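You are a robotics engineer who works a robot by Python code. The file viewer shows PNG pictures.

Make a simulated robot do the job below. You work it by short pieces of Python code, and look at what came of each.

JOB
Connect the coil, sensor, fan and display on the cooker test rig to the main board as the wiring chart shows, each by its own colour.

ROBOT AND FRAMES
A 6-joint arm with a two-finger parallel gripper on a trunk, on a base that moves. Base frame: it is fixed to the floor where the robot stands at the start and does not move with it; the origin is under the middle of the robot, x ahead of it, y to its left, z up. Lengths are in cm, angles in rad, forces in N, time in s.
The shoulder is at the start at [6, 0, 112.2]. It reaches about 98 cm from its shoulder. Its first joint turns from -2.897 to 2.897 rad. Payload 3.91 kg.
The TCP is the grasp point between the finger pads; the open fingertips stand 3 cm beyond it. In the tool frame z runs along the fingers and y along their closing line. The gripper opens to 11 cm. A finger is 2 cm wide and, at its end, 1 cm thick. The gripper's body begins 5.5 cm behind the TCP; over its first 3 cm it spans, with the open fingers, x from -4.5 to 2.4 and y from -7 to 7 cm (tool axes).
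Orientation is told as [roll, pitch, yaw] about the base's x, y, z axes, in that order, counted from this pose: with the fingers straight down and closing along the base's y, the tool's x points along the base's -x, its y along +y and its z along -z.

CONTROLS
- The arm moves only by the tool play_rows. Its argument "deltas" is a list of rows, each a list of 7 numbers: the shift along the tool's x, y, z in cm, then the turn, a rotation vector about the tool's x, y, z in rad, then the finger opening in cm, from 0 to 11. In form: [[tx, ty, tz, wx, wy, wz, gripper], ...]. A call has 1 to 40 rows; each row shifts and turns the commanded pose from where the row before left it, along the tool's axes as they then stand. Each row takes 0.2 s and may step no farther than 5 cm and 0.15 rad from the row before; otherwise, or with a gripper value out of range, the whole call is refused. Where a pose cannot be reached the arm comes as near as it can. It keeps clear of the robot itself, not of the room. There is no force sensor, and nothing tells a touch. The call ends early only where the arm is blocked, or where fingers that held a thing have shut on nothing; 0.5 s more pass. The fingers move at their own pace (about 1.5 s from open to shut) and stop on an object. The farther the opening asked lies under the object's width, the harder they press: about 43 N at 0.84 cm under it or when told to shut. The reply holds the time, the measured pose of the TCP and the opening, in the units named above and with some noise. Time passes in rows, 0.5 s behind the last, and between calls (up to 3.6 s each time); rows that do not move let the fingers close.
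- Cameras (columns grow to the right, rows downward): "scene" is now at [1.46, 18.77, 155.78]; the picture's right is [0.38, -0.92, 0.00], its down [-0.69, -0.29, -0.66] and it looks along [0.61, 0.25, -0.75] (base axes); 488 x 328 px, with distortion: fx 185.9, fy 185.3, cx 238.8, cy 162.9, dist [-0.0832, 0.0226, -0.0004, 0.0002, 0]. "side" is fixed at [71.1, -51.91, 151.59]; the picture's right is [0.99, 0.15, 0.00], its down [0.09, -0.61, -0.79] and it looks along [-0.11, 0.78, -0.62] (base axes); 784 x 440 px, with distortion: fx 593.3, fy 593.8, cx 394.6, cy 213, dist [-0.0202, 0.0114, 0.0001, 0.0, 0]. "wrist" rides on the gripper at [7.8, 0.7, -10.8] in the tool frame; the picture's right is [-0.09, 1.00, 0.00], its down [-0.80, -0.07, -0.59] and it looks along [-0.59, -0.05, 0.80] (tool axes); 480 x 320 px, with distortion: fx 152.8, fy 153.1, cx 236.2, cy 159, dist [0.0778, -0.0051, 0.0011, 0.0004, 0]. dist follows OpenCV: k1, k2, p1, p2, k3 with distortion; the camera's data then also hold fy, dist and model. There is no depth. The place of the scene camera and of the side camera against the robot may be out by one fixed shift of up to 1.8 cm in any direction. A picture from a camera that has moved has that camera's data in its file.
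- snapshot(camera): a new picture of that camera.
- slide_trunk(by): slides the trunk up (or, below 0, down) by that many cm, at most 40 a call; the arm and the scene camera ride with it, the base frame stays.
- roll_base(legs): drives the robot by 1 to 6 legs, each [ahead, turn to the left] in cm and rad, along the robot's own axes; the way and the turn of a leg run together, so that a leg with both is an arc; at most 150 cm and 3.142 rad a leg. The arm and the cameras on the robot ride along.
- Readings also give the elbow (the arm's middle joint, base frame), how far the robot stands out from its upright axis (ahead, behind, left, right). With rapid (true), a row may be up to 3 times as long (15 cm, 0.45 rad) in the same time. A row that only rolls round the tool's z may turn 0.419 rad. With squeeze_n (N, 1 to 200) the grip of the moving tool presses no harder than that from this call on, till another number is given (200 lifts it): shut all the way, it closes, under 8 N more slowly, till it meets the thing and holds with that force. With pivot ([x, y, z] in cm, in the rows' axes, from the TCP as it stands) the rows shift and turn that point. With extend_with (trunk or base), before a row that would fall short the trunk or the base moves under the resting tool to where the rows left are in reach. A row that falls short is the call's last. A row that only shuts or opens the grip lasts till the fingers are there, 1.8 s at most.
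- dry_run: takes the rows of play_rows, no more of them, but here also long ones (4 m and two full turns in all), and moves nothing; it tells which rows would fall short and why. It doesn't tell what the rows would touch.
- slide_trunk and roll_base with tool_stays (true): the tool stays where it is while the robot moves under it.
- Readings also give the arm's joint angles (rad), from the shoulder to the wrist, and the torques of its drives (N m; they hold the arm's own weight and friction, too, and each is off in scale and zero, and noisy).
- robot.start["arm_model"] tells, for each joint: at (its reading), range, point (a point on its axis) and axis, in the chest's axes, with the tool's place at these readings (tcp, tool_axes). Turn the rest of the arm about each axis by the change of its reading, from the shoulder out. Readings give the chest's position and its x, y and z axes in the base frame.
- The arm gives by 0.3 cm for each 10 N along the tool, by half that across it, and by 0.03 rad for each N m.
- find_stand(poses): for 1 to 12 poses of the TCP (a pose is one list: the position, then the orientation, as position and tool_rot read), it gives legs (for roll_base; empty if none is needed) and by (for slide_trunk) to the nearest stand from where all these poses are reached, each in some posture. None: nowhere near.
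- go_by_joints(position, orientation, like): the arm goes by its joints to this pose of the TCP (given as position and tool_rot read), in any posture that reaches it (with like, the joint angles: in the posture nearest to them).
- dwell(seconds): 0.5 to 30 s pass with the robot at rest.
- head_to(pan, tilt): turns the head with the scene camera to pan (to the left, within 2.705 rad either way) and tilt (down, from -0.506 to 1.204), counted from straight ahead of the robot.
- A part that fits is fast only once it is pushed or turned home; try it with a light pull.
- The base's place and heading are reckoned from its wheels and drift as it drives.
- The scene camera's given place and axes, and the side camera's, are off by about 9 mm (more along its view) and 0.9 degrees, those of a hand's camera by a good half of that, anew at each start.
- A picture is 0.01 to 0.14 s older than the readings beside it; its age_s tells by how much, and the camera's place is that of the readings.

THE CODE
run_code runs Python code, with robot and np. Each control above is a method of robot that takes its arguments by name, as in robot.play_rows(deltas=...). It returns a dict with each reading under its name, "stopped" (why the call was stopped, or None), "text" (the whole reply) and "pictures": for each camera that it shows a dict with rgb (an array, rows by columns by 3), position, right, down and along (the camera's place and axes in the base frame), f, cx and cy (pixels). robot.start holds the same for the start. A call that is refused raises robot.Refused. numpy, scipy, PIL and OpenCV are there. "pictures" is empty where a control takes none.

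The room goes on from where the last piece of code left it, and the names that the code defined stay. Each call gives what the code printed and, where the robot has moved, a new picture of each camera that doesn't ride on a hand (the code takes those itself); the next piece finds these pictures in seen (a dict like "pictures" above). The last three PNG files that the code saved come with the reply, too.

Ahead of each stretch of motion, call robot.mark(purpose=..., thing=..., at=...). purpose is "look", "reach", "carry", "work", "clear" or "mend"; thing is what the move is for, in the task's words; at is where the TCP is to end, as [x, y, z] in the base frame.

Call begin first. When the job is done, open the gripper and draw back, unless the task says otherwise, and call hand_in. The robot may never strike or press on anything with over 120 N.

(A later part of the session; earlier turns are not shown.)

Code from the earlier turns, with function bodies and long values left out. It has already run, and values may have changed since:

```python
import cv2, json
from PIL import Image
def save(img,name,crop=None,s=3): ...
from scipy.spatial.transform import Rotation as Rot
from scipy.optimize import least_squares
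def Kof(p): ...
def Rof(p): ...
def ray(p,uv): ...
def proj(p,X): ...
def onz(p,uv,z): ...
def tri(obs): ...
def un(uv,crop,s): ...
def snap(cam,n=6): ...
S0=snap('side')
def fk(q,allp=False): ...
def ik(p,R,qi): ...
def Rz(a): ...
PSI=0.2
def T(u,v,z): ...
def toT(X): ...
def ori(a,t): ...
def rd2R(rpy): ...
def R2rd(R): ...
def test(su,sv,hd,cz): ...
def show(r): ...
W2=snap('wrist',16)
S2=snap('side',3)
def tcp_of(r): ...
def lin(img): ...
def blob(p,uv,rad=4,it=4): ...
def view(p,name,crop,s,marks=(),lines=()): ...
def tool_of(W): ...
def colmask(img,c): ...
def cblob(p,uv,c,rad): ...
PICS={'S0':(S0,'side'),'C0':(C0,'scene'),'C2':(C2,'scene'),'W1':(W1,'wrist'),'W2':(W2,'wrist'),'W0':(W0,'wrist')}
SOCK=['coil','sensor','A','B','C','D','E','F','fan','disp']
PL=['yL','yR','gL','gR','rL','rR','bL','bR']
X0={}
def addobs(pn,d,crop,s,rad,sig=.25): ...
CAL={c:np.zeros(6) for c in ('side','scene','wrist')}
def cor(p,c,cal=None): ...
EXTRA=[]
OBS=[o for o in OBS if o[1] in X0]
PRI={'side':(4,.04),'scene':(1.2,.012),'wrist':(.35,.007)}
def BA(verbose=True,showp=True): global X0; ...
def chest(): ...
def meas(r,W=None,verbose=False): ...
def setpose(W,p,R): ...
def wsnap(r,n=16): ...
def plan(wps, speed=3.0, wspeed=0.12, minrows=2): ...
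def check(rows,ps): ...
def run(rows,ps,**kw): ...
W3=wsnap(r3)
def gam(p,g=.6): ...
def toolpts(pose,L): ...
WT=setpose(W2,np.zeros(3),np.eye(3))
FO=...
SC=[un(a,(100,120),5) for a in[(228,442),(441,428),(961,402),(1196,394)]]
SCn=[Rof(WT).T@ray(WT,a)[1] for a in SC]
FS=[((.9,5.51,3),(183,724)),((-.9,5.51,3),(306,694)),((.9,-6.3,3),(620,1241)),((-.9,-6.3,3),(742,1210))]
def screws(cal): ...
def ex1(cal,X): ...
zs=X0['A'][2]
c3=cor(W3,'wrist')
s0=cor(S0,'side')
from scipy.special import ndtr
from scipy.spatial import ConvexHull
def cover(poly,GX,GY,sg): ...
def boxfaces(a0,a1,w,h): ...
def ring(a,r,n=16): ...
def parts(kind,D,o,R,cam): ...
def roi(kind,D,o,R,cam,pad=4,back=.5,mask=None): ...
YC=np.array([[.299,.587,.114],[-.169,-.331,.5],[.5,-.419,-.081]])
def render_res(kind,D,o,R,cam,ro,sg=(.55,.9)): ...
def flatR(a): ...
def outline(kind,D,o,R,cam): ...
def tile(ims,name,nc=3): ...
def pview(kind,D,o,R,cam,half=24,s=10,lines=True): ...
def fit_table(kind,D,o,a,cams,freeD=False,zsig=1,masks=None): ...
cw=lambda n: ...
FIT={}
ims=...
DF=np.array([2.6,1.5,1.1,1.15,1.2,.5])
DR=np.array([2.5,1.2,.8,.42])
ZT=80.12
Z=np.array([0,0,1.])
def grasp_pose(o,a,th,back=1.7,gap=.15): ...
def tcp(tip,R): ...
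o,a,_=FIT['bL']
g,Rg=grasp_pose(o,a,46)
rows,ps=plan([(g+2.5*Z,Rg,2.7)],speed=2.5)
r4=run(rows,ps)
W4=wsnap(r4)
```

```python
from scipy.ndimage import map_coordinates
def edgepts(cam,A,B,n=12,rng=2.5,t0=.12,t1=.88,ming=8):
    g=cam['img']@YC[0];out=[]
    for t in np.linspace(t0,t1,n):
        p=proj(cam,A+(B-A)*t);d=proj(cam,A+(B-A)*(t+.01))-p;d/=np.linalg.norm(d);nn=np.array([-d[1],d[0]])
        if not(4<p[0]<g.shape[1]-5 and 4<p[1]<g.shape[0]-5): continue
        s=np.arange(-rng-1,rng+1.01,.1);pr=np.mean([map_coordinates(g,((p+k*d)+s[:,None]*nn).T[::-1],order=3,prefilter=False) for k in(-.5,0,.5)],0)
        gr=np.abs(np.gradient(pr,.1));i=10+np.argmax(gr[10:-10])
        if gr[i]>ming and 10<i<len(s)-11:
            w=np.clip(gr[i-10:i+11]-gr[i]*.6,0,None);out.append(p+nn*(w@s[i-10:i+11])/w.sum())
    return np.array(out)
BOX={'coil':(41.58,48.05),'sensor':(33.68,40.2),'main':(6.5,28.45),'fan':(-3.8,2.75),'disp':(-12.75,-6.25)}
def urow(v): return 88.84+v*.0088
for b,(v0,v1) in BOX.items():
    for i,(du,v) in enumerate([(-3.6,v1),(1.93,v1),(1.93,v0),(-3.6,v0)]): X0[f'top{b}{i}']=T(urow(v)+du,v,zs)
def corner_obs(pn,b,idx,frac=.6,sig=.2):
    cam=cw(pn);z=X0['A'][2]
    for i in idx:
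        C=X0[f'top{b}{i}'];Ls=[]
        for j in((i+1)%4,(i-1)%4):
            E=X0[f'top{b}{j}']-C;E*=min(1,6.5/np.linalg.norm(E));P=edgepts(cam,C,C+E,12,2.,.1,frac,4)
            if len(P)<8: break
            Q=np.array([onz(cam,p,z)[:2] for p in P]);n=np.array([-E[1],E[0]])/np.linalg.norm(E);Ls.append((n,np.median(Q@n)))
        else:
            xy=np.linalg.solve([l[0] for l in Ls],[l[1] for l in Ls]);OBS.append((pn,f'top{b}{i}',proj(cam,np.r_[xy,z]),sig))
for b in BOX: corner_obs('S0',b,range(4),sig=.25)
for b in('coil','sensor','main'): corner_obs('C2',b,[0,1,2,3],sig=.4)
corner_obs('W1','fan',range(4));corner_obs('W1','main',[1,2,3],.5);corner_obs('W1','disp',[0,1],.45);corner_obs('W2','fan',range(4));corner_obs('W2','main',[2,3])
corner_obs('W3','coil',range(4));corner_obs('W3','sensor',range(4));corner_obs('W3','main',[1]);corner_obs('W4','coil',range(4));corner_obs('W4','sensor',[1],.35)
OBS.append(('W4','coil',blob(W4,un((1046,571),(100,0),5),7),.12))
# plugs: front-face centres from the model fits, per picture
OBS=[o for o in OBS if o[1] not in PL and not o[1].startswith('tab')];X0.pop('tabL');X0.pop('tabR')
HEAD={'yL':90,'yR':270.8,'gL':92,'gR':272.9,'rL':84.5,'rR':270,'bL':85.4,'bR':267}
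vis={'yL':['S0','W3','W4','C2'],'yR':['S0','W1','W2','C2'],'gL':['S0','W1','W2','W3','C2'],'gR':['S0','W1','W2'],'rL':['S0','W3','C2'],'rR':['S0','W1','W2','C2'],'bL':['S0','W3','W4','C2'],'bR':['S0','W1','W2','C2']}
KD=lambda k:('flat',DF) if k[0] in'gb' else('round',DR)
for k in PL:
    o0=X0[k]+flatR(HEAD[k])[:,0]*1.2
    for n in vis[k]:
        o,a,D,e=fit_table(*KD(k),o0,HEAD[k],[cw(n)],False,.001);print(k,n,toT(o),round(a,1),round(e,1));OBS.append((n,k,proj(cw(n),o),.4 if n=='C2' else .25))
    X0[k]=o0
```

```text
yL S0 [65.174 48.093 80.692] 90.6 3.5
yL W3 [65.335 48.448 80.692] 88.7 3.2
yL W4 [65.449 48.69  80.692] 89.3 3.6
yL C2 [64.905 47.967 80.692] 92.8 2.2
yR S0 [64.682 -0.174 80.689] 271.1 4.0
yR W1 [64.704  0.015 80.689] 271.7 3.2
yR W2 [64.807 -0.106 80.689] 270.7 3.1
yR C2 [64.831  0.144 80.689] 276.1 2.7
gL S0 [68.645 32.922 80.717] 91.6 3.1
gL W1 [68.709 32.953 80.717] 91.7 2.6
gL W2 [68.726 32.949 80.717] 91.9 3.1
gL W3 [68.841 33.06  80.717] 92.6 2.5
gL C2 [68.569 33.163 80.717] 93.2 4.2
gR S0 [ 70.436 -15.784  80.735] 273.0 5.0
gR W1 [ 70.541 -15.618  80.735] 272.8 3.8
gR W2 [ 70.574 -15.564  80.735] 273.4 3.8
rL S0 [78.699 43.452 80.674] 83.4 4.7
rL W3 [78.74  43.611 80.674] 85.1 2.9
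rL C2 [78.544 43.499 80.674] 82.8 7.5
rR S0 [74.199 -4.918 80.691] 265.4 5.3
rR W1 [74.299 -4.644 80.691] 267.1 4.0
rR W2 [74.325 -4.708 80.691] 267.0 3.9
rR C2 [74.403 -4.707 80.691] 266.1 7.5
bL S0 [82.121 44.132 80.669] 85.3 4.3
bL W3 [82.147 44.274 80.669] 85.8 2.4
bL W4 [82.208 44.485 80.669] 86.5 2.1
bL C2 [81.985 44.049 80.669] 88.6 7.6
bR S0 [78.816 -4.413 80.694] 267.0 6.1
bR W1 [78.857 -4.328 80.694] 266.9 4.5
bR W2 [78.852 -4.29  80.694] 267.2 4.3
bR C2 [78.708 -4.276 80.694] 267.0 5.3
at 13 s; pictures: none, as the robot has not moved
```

```python
DP={}
def pert(W,d):
    p,R=W['tool'];return setpose(W,p+d[:3],Rot.from_rotvec(d[3:]).as_matrix()@R)
def cw(n):
    p,c=PICS[n];return cor(pert(p,DP[n]) if n in DP else p,c)
def BA(showp=True):
    global X0,zs
    names=list(X0);grp={}
    for o in OBS: grp.setdefault(o[0],[]).append(o)
    wn=[n for n in grp if PICS[n][1]=='wrist'];N=18+3*len(names)
    def unp(x): return {c:x[6*i:6*i+6] for i,c in enumerate(CAL)},{k:x[18+3*i:21+3*i] for i,k in enumerate(names)},{n:x[N+6*i:N+6*i+6] for i,n in enumerate(wn)}
    def f(x):
        cal,X,dp=unp(x);res=[]
        for n,L in grp.items():
            p,c=PICS[n];cp=cor(pert(p,dp[n]) if n in dp else p,c,cal);res.append(((proj(cp,[X[o[1]] for o in L])-np.array([o[2] for o in L]))/np.array([o[3] for o in L])[:,None]).ravel())
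        for n in wn: res+=[dp[n][:3]/.04,dp[n][3:]/.001]
        for c,(a,b) in PRI.items(): res+=[cal[c][:3]/a,cal[c][3:]/b]
        z=np.array([X[k][2] for k in names if k in SOCK or k.startswith('top')]);res.append((z-z.mean())/.005)
        z=np.array([X[k][2] for k in PL]);res.append((z-z.mean())/.03)
        S=toT(np.array([X[k] for k in SOCK]));res.append((S[:,0]-np.polyval(np.polyfit(S[:,1],S[:,0],1),S[:,1]))/.005);res.append(np.diff(S[2:8,1],2)/.005)
        for e in EXTRA: res.append(e(cal,X))
        return np.concatenate(res)
    s=least_squares(f,np.concatenate(list(CAL.values())+[X0[k] for k in names]+[DP.get(n,np.zeros(6)) for n in wn]),loss='soft_l1',f_scale=2,x_scale='jac',max_nfev=25)
    cal,X0,dp=unp(s.x);CAL.update(cal);DP.update(dp);cs,Xs,_=unp(np.sqrt(np.diag(np.linalg.pinv(s.jac.T@s.jac))));zs=X0['A'][2]
    for c in CAL: print(c,CAL[c],cs[c])
    if showp:
        for k in SOCK+PL: print(k,toT(X0[k]),Xs[k])
    for n,L in grp.items():
        cp=cw(n);e=[(o[1],proj(cp,X0[o[1]])-o[2]) for o in L]
        print(n,DP.get(n,''),'rms',np.sqrt(np.mean([a**2 for k,a in e])).round(2),[(k,a.round(1).tolist()) for k,a in e if np.abs(a).max()>.6])
BA();print(ex1(CAL,X0))
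for b in BOX: print(b,toT([X0[f'top{b}{i}'] for i in range(4)])[:,:2].round(2).tolist())
```

```text
side [-1.763  0.779 -0.794 -0.006  0.008  0.011] [0.152 0.129 0.207 0.001 0.001 0.002]
scene [-0.188 -0.238  1.188 -0.014  0.     0.017] [0.519 0.588 0.226 0.007 0.006 0.002]
wrist [-0.504 -0.265 -0.459 -0.002  0.01  -0.008] [0.022 0.04  0.04  0.002 0.001 0.002]
coil [89.297 45.029 84.388] [0.042 0.065 0.067]
sensor [89.222 37.068 84.387] [0.037 0.055 0.067]
A [89.123 26.345 84.386] [0.035 0.046 0.067]
B [89.091 22.849 84.387] [0.037 0.044 0.067]
C [89.059 19.354 84.387] [0.039 0.044 0.067]
D [89.027 15.858 84.387] [0.042 0.045 0.067]
E [88.995 12.361 84.387] [0.045 0.048 0.067]
F [88.962  8.864 84.387] [0.05  0.052 0.067]
fan [88.877 -0.374 84.387] [0.064 0.055 0.067]
disp [88.795 -9.34  84.387] [0.078 0.063 0.067]
yL [65.246 48.688 80.493] [0.065 0.074 0.07 ]
yR [64.753  0.004 80.52 ] [0.059 0.056 0.073]
gL [68.731 33.205 80.515] [0.042 0.064 0.071]
gR [ 70.551 -15.599  80.526] [0.078 0.061 0.072]
rL [78.764 43.778 80.513] [0.051 0.072 0.073]
rR [74.321 -4.679 80.508] [0.067 0.055 0.072]
bL [82.2   44.471 80.508] [0.043 0.063 0.072]
bR [78.898 -4.251 80.524] [0.07  0.058 0.072]
S0  rms 0.22 [('topcoil0', [-1.3, 0.1])]
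C2  rms 0.29 [('topcoil0', [0.6, -0.7]), ('topsensor0', [-0.1, 1.2]), ('topsensor2', [-0.6, 0.0]), ('yL', [-0.8, -0.3])]
W1 [-0.018  0.018  0.009  0.     0.     0.   ] rms 0.2 [('topfan0', [0.1, -0.8])]
W2 [-0.036  0.009 -0.01   0.     0.    -0.001] rms 0.2 [('topfan3', [0.1, -0.8])]
W3 [0.009 0.042 0.021 0.    0.    0.   ] rms 0.11 []
W4 [ 0.002 -0.052  0.005 -0.    -0.     0.001] rms 0.11 []
[-0.025  0.093 -0.459  0.6   -0.488  0.475 -0.409 -0.374  1.09  -0.195  0.968 -0.471 -1.861  0.811 -1.342 -0.416  0.367 -0.053 -0.279 -0.036 -0.118
 -0.433  0.102  0.184 -0.331  0.036 -1.62  -0.926 -0.676 -1.843]
coil [[85.73, 48.23], [91.24, 48.22], [91.19, 41.7], [85.66, 41.71]]
sensor [[85.64, 40.27], [91.18, 40.28], [91.14, 33.68], [85.59, 33.72]]
main [[85.5, 28.54], [91.07, 28.55], [90.86, 6.43], [85.28, 6.47]]
fan [[85.38, 2.87], [90.85, 2.85], [90.78, -3.75], [85.32, -3.73]]
disp [[85.2, -6.13], [90.77, -6.13], [90.7, -12.75], [85.15, -12.74]]
at 13 s; pictures: none, as the robot has not moved
```

```python
ZT=80.0
g,Rg=grasp_pose(X0['bL'].copy(),85.7,46,gap=.12);g=g-T(.05,.06,0)
rows,ps=plan([(g,Rg,2.7)],speed=1.);rows.append([0,0,0,0,0,0,0.]);ps.append(ps[-1])
robot.mark(purpose='reach',thing='blue lead, left plug',at=tcp(g,Rg))
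r5=run(rows,ps)
W5=wsnap(r5);PICS['W5']=(W5,'wrist')
view(gam(W5,.8),'a.png',(170,60,370,200),7,marks=proj(cw('W5'),[X0[k] for k in('coil','topcoil0','topcoil1','topcoil2','topcoil3')]),lines=outline('flat',DF,X0['bL'],flatR(85.9),cw('W5')))
```

```text
{'stopped': None, 'time': 15.0, 'position': [71.96, 56.74, 82.9], 'tool_rot': [0.001, 0.803, -1.445], 'opening': 1.46, 'joint angles': [-0.113, 0.764, 0.0, 1.819, 1.482, 0.668, 0.82], 'joint torques': [-0.14, -19.92, -0.73, -4.58, 0.29, 0.43, 0.04], 'robot x, y, heading': [26.67, 5.93, 0.547], 'chest position': [26.79, 6.18, 100.18]}
   read -cmd [-0.112  0.091  0.013] [ 0.    -0.001  0.   ]
   fk -cmd [ 0.005 -0.022 -0.027] [-0.    -0.003  0.   ]
   cam -cmd [-0.129  0.011 -0.031] [-0.003  0.     0.001]
at 15 s; pictures: scene, side, a.png
```

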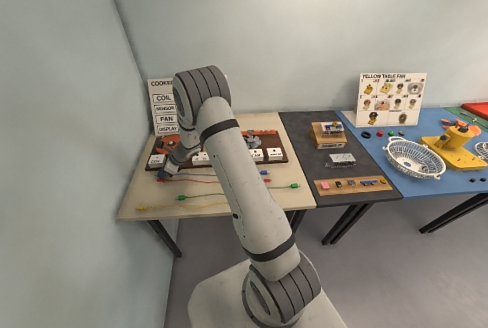

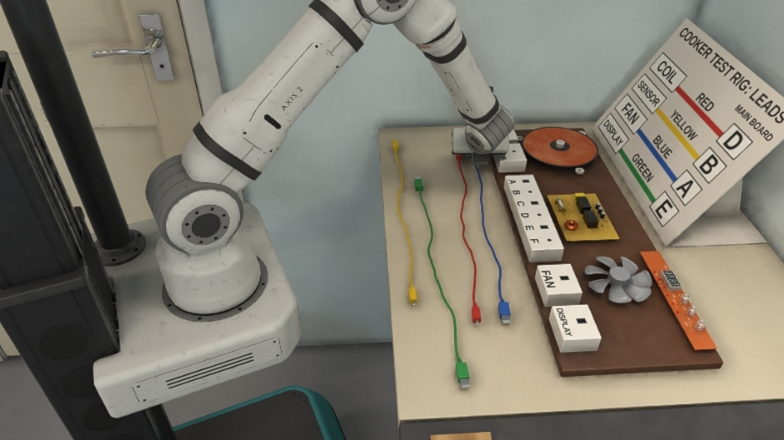

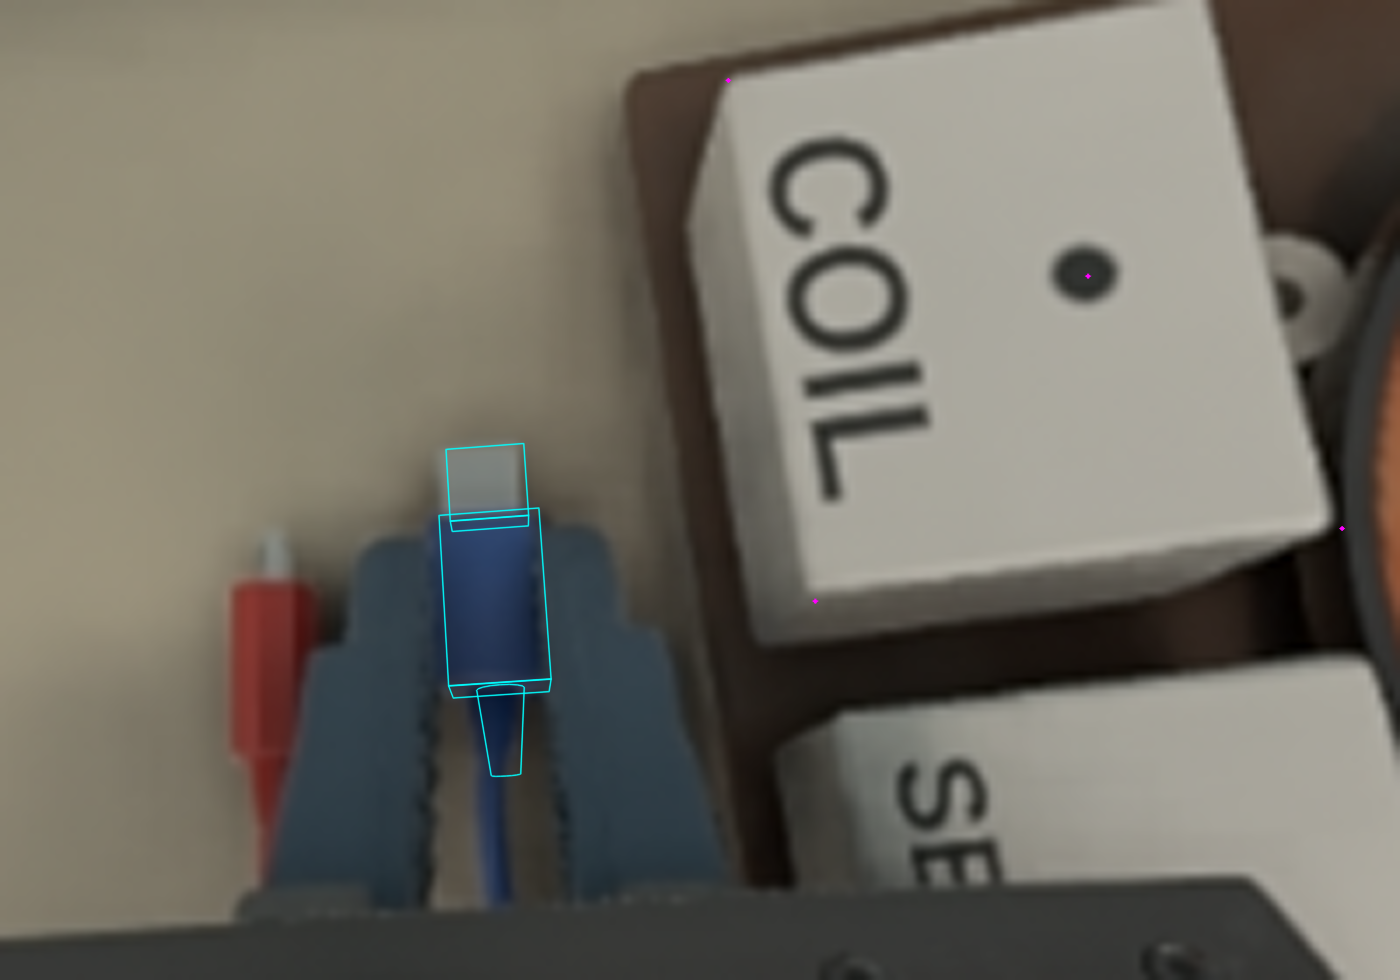

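```python
corner_obs('W5','coil',range(4));OBS.append(('W5','coil',blob(W5,proj(cw('W5'),X0['coil']),8),.12))
def inhand(W,o,a):
    p,R=W['tool'];ot=R.T@(o-p);ot[1]=0;ax=R.T@flatR(a)[:,0];ax[1]=0;ax/=np.linalg.norm(ax);y=np.array([0,1.,0])
    return ot,np.array([ax,y,np.cross(ax,y)]).T
HO,HR=inhand(W5,X0['bL'],85.7);print(HO,np.degrees(np.arctan2(HR[2,0],HR[0,0])))
def over(sock,R,h):
    # fingertip centre such that the body's front face is h above the socket
    return X0[sock]+h*Z-R@HO+3*R[:,2]
Ri=ori(89.5,-44);tg=over('A',Ri,1.15+1.0)
rows,ps=plan([(T(81.8,41,86),ori(86,38),0),(T(83,32,91),ori(88,0),0),(tg+T(-1.5,.3,2.5),ori(89.5,-36),0),(tg,Ri,0)],speed=2.5,wspeed=.11);check(rows,ps)
robot.mark(purpose='carry',thing='blue lead, plug for main board A',at=tcp(tg,Ri))
r6=run(rows,ps)
W6=wsnap(r6,24);S6=snap('side',3);C6=snap('scene',3);PICS['W6']=(W6,'wrist')
def rigmarks(cam):
    P=np.array([X0[k] for k in X0 if k not in PL]);P=P[(P-cam['position'])@cam['along']>3];return proj(cam,P)
def look_ins(n,S,kind,D):
    c=cw(n);p,R=c['tool'];o=p+R@HO;Rp=R@HR;s=cor(S,'side')
    view(c,'a.png',(90,20,390,220),5,marks=rigmarks(c))
    tile([pview(kind,D,o+Rp[:,0],Rp,k,30,12,False) for k in(c,s)]+[view(k,None,np.r_[proj(k,o+.1*Rp[:,0]).round()-30,proj(k,o+.1*Rp[:,0]).round()+30],12,marks=rigmarks(k),lines=outline(kind,D,o,Rp,k)) for k in(c,s)],'b.png',2)
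look_ins('W6',S6,'flat',DF)
```

```text
[0.554 0.    3.973] 45.94923946654159
rows 19 max dq [0.02 0.07 0.   0.07 0.21 0.08 0.19] min [-0.27  0.54  0.    1.13 -0.6   0.64  0.82] max [-0.11  0.97  0.    1.82  1.48  1.57  2.37]
every row is in reach
{'stopped': None, 'time': 19.3, 'position': [81.46, 45.93, 89.66], 'tool_rot': [-0.003, -0.771, -1.378], 'opening': 1.46, 'joint angles': [-0.274, 0.969, 0.0, 1.131, -0.595, 1.564, 2.37], 'joint torques': [-0.9, -23.52, -0.64, -5.69, -0.42, 0.36, 0.07], 'robot x, y, heading': [26.67, 5.93, 0.547], 'chest position': [26.77, 6.17, 100.18]}
   read -cmd [-0.182  0.125 -0.12 ] [-0.003  0.002 -0.001]
   fk -cmd [-0.166  0.043 -0.183] [-0.001  0.002 -0.001]
   cam -cmd [-0.31   0.15  -0.141] [-0.002  0.004 -0.002]
at 19 s; pictures: scene, side, a.png, b.png
```

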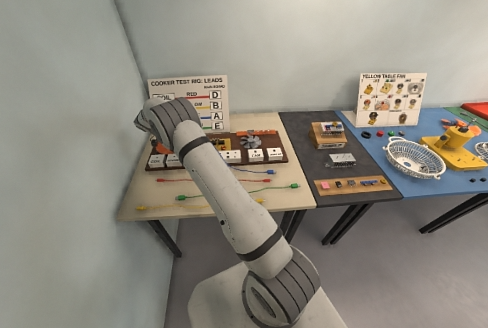

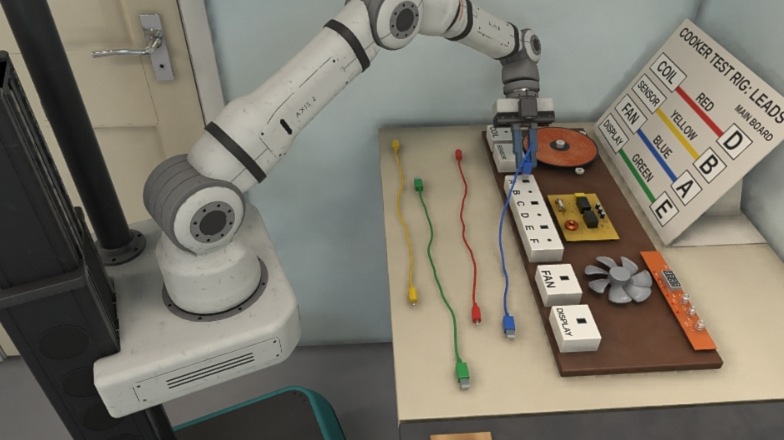

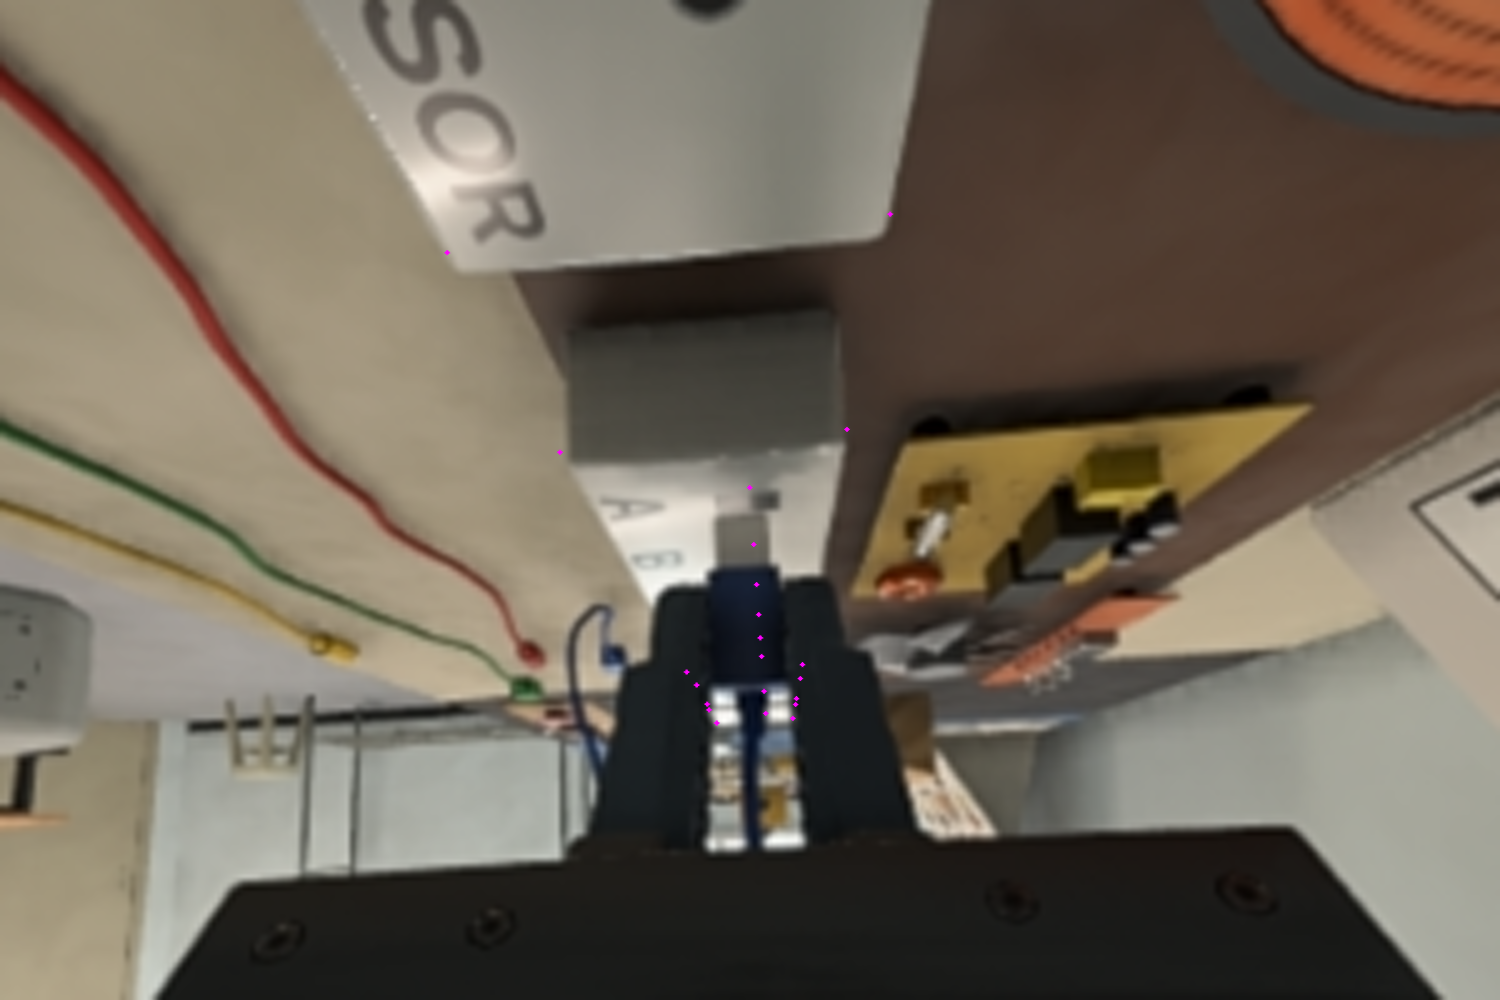

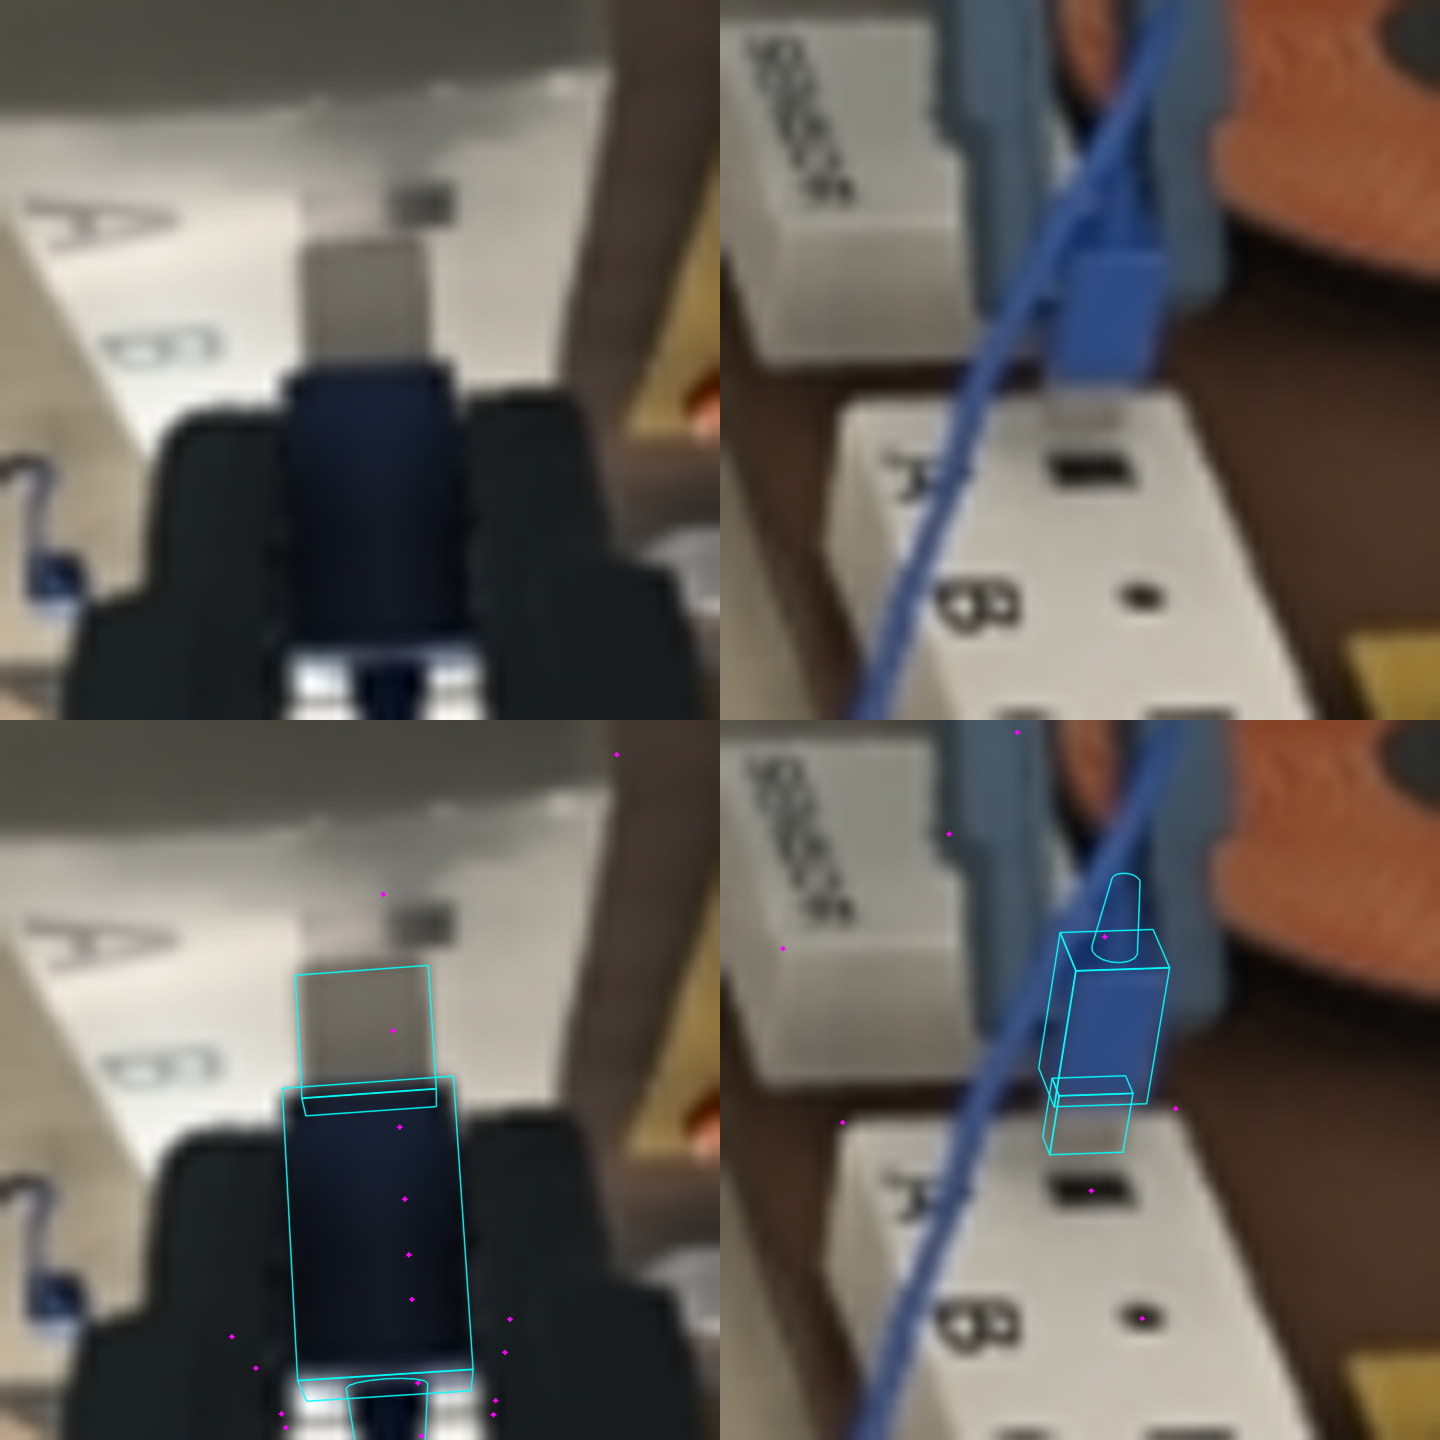

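```python
def pnp(n,obs,sp=.15,sr=.002):
    W=PICS[n][0]
    def f(d):
        c=cor(pert(W,d),'wrist');return np.r_[((proj(c,[X0[o[0]] for o in obs])-np.array([o[1] for o in obs]))/np.array([o[2] for o in obs])[:,None]).ravel(),d[:3]/sp,d[3:]/sr]
    s=least_squares(f,np.zeros(6),loss='soft_l1',f_scale=2,x_scale='jac');DP[n]=s.x
    print('pnp',toT(s.x[:3]),toT(s.x[3:]),'sd',np.sqrt(np.diag(np.linalg.inv(s.jac.T@s.jac)))[:3],[(o[0],(s.fun[2*i:2*i+2]*o[2]).round(2).tolist()) for i,o in enumerate(obs)])
hs=blob(W6,un((708,-12),(90,20),5),12)
pnp('W6',[(k,un(a,(90,20),5),.5) for k,a in dict(topsensor2=(888,236),topsensor3=(457,273),topmain0=(568,462),topmain1=(845,441),A=(747,502)).items()]+[('sensor',hs,.3)])
corner_obs('W6','sensor',[2,3],.5);corner_obs('W6','main',[0,1],.4);OBS.append(('W6','sensor',hs,.2));OBS.append(('W6','A',np.array(un((747,502),(90,20),5)),.4))
print([o for o in OBS if o[0]=='W6'])
BA();print(ex1(CAL,X0))
view(W6,'a.png',(0,0,480,200),3,marks=rigmarks(cw('W6')))
```

```text
Traceback (most recent call last):
  File "code19", line 8, in <module>
    hs=blob(W6,un((708,-12),(90,20),5),12)
  File "code6", line 15, in blob
    d=np.hypot((X-u)/ru,(Y-v)/rv); bg=np.percentile(sub[(d>0.8)&(d<1.3)],55)
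                                                    ~~~^^^^^^^^^^^^^^^^^
IndexError: boolean index did not match indexed array along axis 0; size of axis is 0 but size of corresponding boolean axis is 31
at 19 s; pictures: none, as the robot has not moved
```

```python
pnp('W6',[(k,un(a,(90,20),5),.5) for k,a in dict(topsensor2=(888,236),topsensor3=(457,273),topmain0=(568,462),topmain1=(845,441),A=(747,502)).items()])
view(W6,'a.png',(130,0,330,150),7,marks=rigmarks(cw('W6')))
```

```text
pnp [-0.009  0.243 -0.105] [0.001 0.    0.   ] sd [0.023 0.057 0.045] [('topsensor2', [0.07, 0.17]), ('topsensor3', [-0.16, 0.14]), ('topmain0', [-0.86, 0.15]), ('topmain1', [0.26, -0.1]), ('A', [0.67, -1.12])]
at 19 s; pictures: a.png
```

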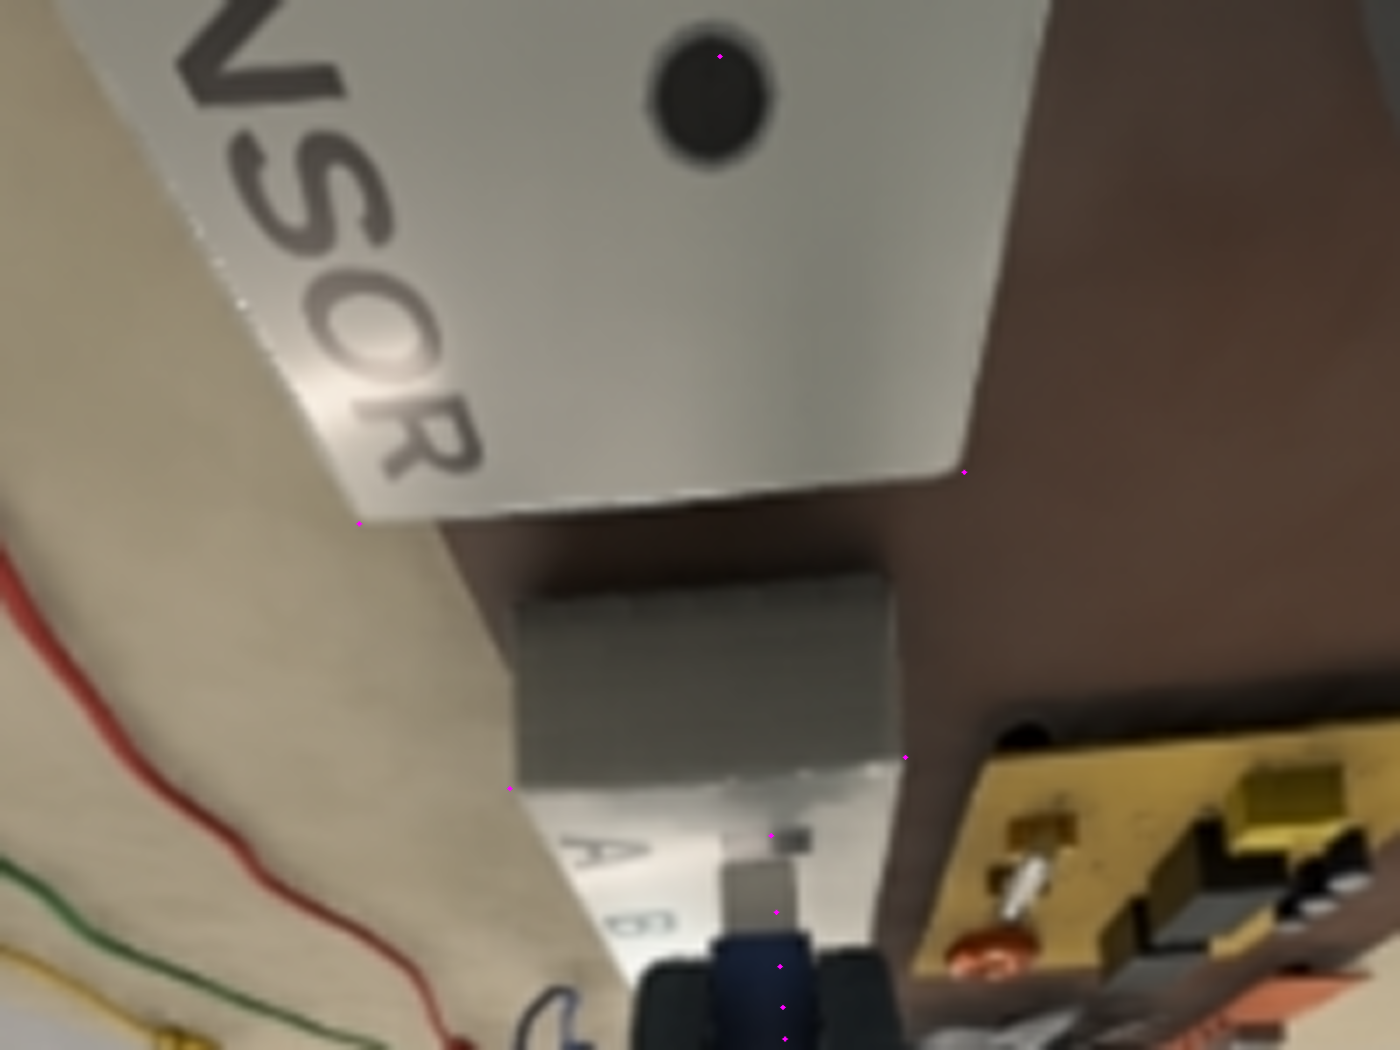

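```python
EG=[1.]
def edgepts(cam,A,B,n=12,rng=2.5,t0=.12,t1=.88,ming=8):
    g=(255*(cam['img']/255)**EG[0])@YC[0];out=[]
    for t in np.linspace(t0,t1,n):
        p=proj(cam,A+(B-A)*t);d=proj(cam,A+(B-A)*(t+.01))-p;d/=np.linalg.norm(d);nn=np.array([-d[1],d[0]])
        if not(4<p[0]<g.shape[1]-5 and 4<p[1]<g.shape[0]-5): continue
        s=np.arange(-rng-1,rng+1.01,.1);pr=np.mean([map_coordinates(g,((p+k*d)+s[:,None]*nn).T[::-1],order=3,prefilter=False) for k in(-.5,0,.5)],0)
        gr=np.abs(np.gradient(pr,.1));i=10+np.argmax(gr[10:-10])
        if gr[i]>ming and 10<i<len(s)-11:
            w=np.clip(gr[i-10:i+11]-gr[i]*.6,0,None);out.append(p+nn*(w@s[i-10:i+11])/w.sum())
    return np.array(out)
hs=np.array(un((710,96),(130,0),7))
pnp('W6',[('sensor',hs,.2),('A',un((766,842),(130,0),7),.3)],.1)
for gm in(1.,2.2):
    EG[0]=gm;print('gamma',gm)
    for n,b in[('S0','disp'),('S0','fan'),('S0','sensor'),('W1','fan'),('W2','fan'),('W3','coil'),('W3','sensor'),('W4','coil'),('W5','coil'),('W6','sensor')]:
        c=cw(n);h=hs if n=='W6' else [o[2] for o in OBS if o[0]==n and o[1]==b][0];H=onz(c,h,zs);out=[]
        for i in range(4):
            P=edgepts(c,X0[f'top{b}{i}'],X0[f'top{b}{(i+1)%4}'],20,4 if n=='W6' else 2.5,ming=3) if not(n=='W6' and i==0) else []
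            out.append(np.median([((onz(c,p,zs)-H)@Rz(PSI-.0092))[1-i%2] for p in P]) if len(P)>3 else np.nan)
        print(n,b,np.array(out),round(out[0]-out[2],2),round(out[1]-out[3],2))
```

```text
pnp [ 0.064  0.397 -0.154] [-0. -0.  0.] sd [0.019 0.043 0.053] [('sensor', [-0.01, -0.03]), ('A', [0.09, 0.03])]
gamma 1.0
S0 disp [ 3.162  1.918 -3.414 -3.628] 6.58 5.55
S0 fan [ 3.183  1.93  -3.419 -3.63 ] 6.6 5.56
S0 sensor [ 3.088  1.937 -3.589 -3.374] 6.68 5.31
W1 fan [ 3.289  1.944 -3.336 -3.689] 6.62 5.63
W2 fan [ 3.283  1.94  -3.307 -3.459] 6.59 5.4
W3 coil [ 3.123  1.931 -3.358 -3.316] 6.48 5.25
W3 sensor [ 3.202  1.95  -3.358 -3.597] 6.56 5.55
W4 coil [ 3.201  1.909 -3.319 -3.611] 6.52 5.52
W5 coil [ 3.174  1.887 -3.323 -3.627] 6.5 5.51
W6 sensor [   nan  1.958 -3.176 -3.463] nan 5.42
gamma 2.2
S0 disp [ 3.142  1.883 -3.402 -3.613] 6.54 5.5
S0 fan [ 3.129  1.886 -3.388 -3.62 ] 6.52 5.51
S0 sensor [ 3.033  1.867 -3.577 -3.114] 6.61 4.98
W1 fan [ 3.205  1.831 -3.26  -3.666] 6.46 5.5
W2 fan [ 3.211  1.829 -3.241 -3.445] 6.45 5.27
W3 coil [ 3.111  1.892 -3.338 -3.326] 6.45 5.22
W3 sensor [ 3.17   1.893 -3.346 -3.585] 6.52 5.48
W4 coil [ 3.17   1.882 -3.301 -3.597] 6.47 5.48
W5 coil [ 3.148  1.867 -3.308 -3.618] 6.46 5.49
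W6 sensor [   nan  1.95  -3.157 -3.46 ] nan 5.41
at 19 s; pictures: none, as the robot has not moved
```

```python
EG[0]=2.2
old=[(o[0],o[1]) for o in OBS if o[1].startswith('top')];OBS=[o for o in OBS if not o[1].startswith('top')]
for n,k in old:
    if (n,k) not in[('S0','topcoil0'),('C2','topcoil0'),('C2','topsensor0'),('W1','topfan0'),('W2','topfan3')]: corner_obs(n,k[3:-1],[int(k[-1])],.45)
OBS+=[('W6',k,np.array(un(a,(130,0),7)),.3) for k,a in dict(topsensor2=(961,471),topsensor3=(361,523),topmain0=(519,789),topmain1=(903,757),A=(766,842),sensor=(710,96)).items()]
def resig(o):
    if not o[1].startswith('top'): return o
    c=cw(o[0]);return (*o[:3],float(np.hypot(.25,.04*c['f']/np.linalg.norm(X0[o[1]]-c['position']))))
OBS=[resig(o) for o in OBS]
def ex2(cal,X):
    S=np.array([X[k] for k in SOCK]);d=S[0]-S[-1];d[2]=0;d/=np.linalg.norm(d);u=np.array([d[1],-d[0],0]);e=[];U=[];V=[]
    for b in BOX:
        h=(X['A']+X['F'])/2 if b=='main' else X[b];C=np.array([X[f'top{b}{i}']-h for i in range(4)]);v=(C@d)*[1,1,-1,-1];U.append(C@u);e.append(v-v.mean())
        if b!='main':V.append(v.mean())
    U=np.array(U);a=U[:,[0,3]];b=U[:,[1,2]];z=np.array([X[k][2] for k in X if k.startswith('top')])
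    return np.r_[np.ravel(e),(a-a.mean()).ravel(),(b-b.mean()).ravel(),np.array(V)-np.mean(V),z-z.mean()]/.005
EXTRA[:]=[ex1,ex2]
def BA(showp=True):
    global X0,zs
    names=list(X0);grp={}
    for o in OBS: grp.setdefault(o[0],[]).append(o)
    wn=[n for n in grp if PICS[n][1]=='wrist'];N=18+3*len(names)
    def unp(x): return {c:x[6*i:6*i+6] for i,c in enumerate(CAL)},{k:x[18+3*i:21+3*i] for i,k in enumerate(names)},{n:x[N+6*i:N+6*i+6] for i,n in enumerate(wn)}
    def f(x):
        cal,X,dp=unp(x);res=[]
        for n,L in grp.items():
            p,c=PICS[n];cp=cor(pert(p,dp[n]) if n in dp else p,c,cal);res.append(((proj(cp,[X[o[1]] for o in L])-np.array([o[2] for o in L]))/np.array([o[3] for o in L])[:,None]).ravel())
        e=np.concatenate(res);res=[e/(1+(e/2)**2)**.25]
        for n in wn: res+=[dp[n][:3]/.05,dp[n][3:]/.0012]
        for c,(a,b) in PRI.items(): res+=[cal[c][:3]/a,cal[c][3:]/b]
        z=np.array([X[k][2] for k in SOCK]);res.append((z-z.mean())/.005)
        z=np.array([X[k][2] for k in PL]);res.append((z-z.mean())/.03)
        S=toT(np.array([X[k] for k in SOCK]));res.append((S[:,0]-np.polyval(np.polyfit(S[:,1],S[:,0],1),S[:,1]))/.005);res.append(np.diff(S[2:8,1],2)/.005)
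        for e in EXTRA: res.append(e(cal,X))
        return np.concatenate(res)
    s=least_squares(f,np.concatenate(list(CAL.values())+[X0[k] for k in names]+[DP.get(n,np.zeros(6)) for n in wn]),x_scale='jac',max_nfev=25)
    cal,X0,dp=unp(s.x);CAL.update(cal);DP.update(dp);cs,Xs,_=unp(np.sqrt(np.diag(np.linalg.pinv(s.jac.T@s.jac))));zs=X0['A'][2]
    for c in CAL: print(c,CAL[c],cs[c])
    if showp:
        for k in SOCK+PL: print(k,toT(X0[k]),Xs[k])
    print('box',toT([X0[f'topfan{i}']-X0['fan'] for i in range(4)]).round(2).tolist(),'cam in tool',cor(WT,'wrist')['position'])
    for n,L in grp.items():
        cp=cw(n);e=[(o[1],proj(cp,X0[o[1]])-o[2]) for o in L]
        print(n,toT(DP[n].reshape(2,3)).ravel() if n in DP else '','rms',np.sqrt(np.mean([a**2 for k,a in e])).round(2),[(k,a.round(1).tolist()) for k,a in e if np.abs(a).max()>.6])
BA();print(ex1(CAL,X0))
HO,HR=inhand(cw('W5'),X0['bL'],85.7);print(HO)
p,R=cw('W6')['tool'];print('plug rel hole',toT(p+R@HO-X0['A']))
DF=np.array([2.6,1.5,1.1,1.2,1.15,.5])
look_ins('W6',S6,'flat',DF)
```

```text
side [-1.865  0.829 -0.646 -0.004  0.009  0.011] [0.136 0.12  0.188 0.001 0.001 0.002]
scene [-0.19  -0.136  1.147 -0.012  0.001  0.017] [0.477 0.542 0.216 0.006 0.006 0.002]
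wrist [-0.491 -0.246 -0.538 -0.002  0.009 -0.007] [0.021 0.037 0.032 0.002 0.001 0.001]
coil [89.232 44.895 84.593] [0.036 0.042 0.042]
sensor [89.151 36.916 84.594] [0.031 0.036 0.042]
A [89.043 26.233 84.592] [0.03  0.038 0.042]
B [89.009 22.734 84.593] [0.031 0.037 0.042]
C [88.974 19.236 84.593] [0.033 0.037 0.042]
D [88.939 15.737 84.593] [0.035 0.039 0.042]
E [88.903 12.239 84.593] [0.038 0.042 0.042]
F [88.868  8.74  84.593] [0.042 0.047 0.042]
fan [88.775 -0.453 84.593] [0.053 0.049 0.042]
disp [88.686 -9.418 84.593] [0.065 0.058 0.042]
yL [65.27  48.614 80.641] [0.059 0.061 0.056]
yR [64.745 -0.01  80.661] [0.054 0.054 0.059]
gL [68.74  33.138 80.661] [0.039 0.057 0.056]
gR [ 70.517 -15.589  80.668] [0.07  0.06  0.057]
rL [78.757 43.687 80.659] [0.048 0.062 0.059]
rR [74.289 -4.691 80.652] [0.062 0.055 0.058]
bL [82.186 44.38  80.653] [0.04  0.05  0.057]
bR [78.856 -4.267 80.668] [0.064 0.058 0.057]
box [[-3.5, 3.29, -0.15], [1.99, 3.23, -0.15], [1.92, -3.27, -0.15], [-3.57, -3.22, -0.15]] cam in tool [  8.329   0.306 -11.036]
S0  rms 0.14 []
C2  rms 0.22 [('yL', [-0.9, -0.5])]
W1 [-0.002  0.029  0.006  0.001 -0.     0.001] rms 0.11 []
W2 [-0.025  0.034  0.007  0.     0.    -0.001] rms 0.1 []
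W3 [-0.002  0.001  0.039  0.001  0.    -0.   ] rms 0.11 []
W4 [-0.014 -0.084  0.016 -0.    -0.     0.001] rms 0.13 []
W5 [ 0.038 -0.058  0.02   0.    -0.    -0.   ] rms 0.14 []
W6 [-0.032  0.103 -0.069 -0.    -0.    -0.   ] rms 0.41 [('topmain0', [-0.9, -0.3])]
[ 1.02  -0.03   0.523  0.358 -1.284  0.21  -1.037 -0.738  1.584 -0.355  1.468 -0.742 -2.186  0.587 -1.561 -0.743  0.475  0.005 -0.338 -0.142 -0.194
 -0.374  0.263  0.544 -0.154  0.397 -1.256 -0.506 -0.294 -1.427]
[0.618 0.    3.86 ]
plug rel hole [-0.182  0.437  1.77 ]
at 19 s; pictures: a.png, b.png
```

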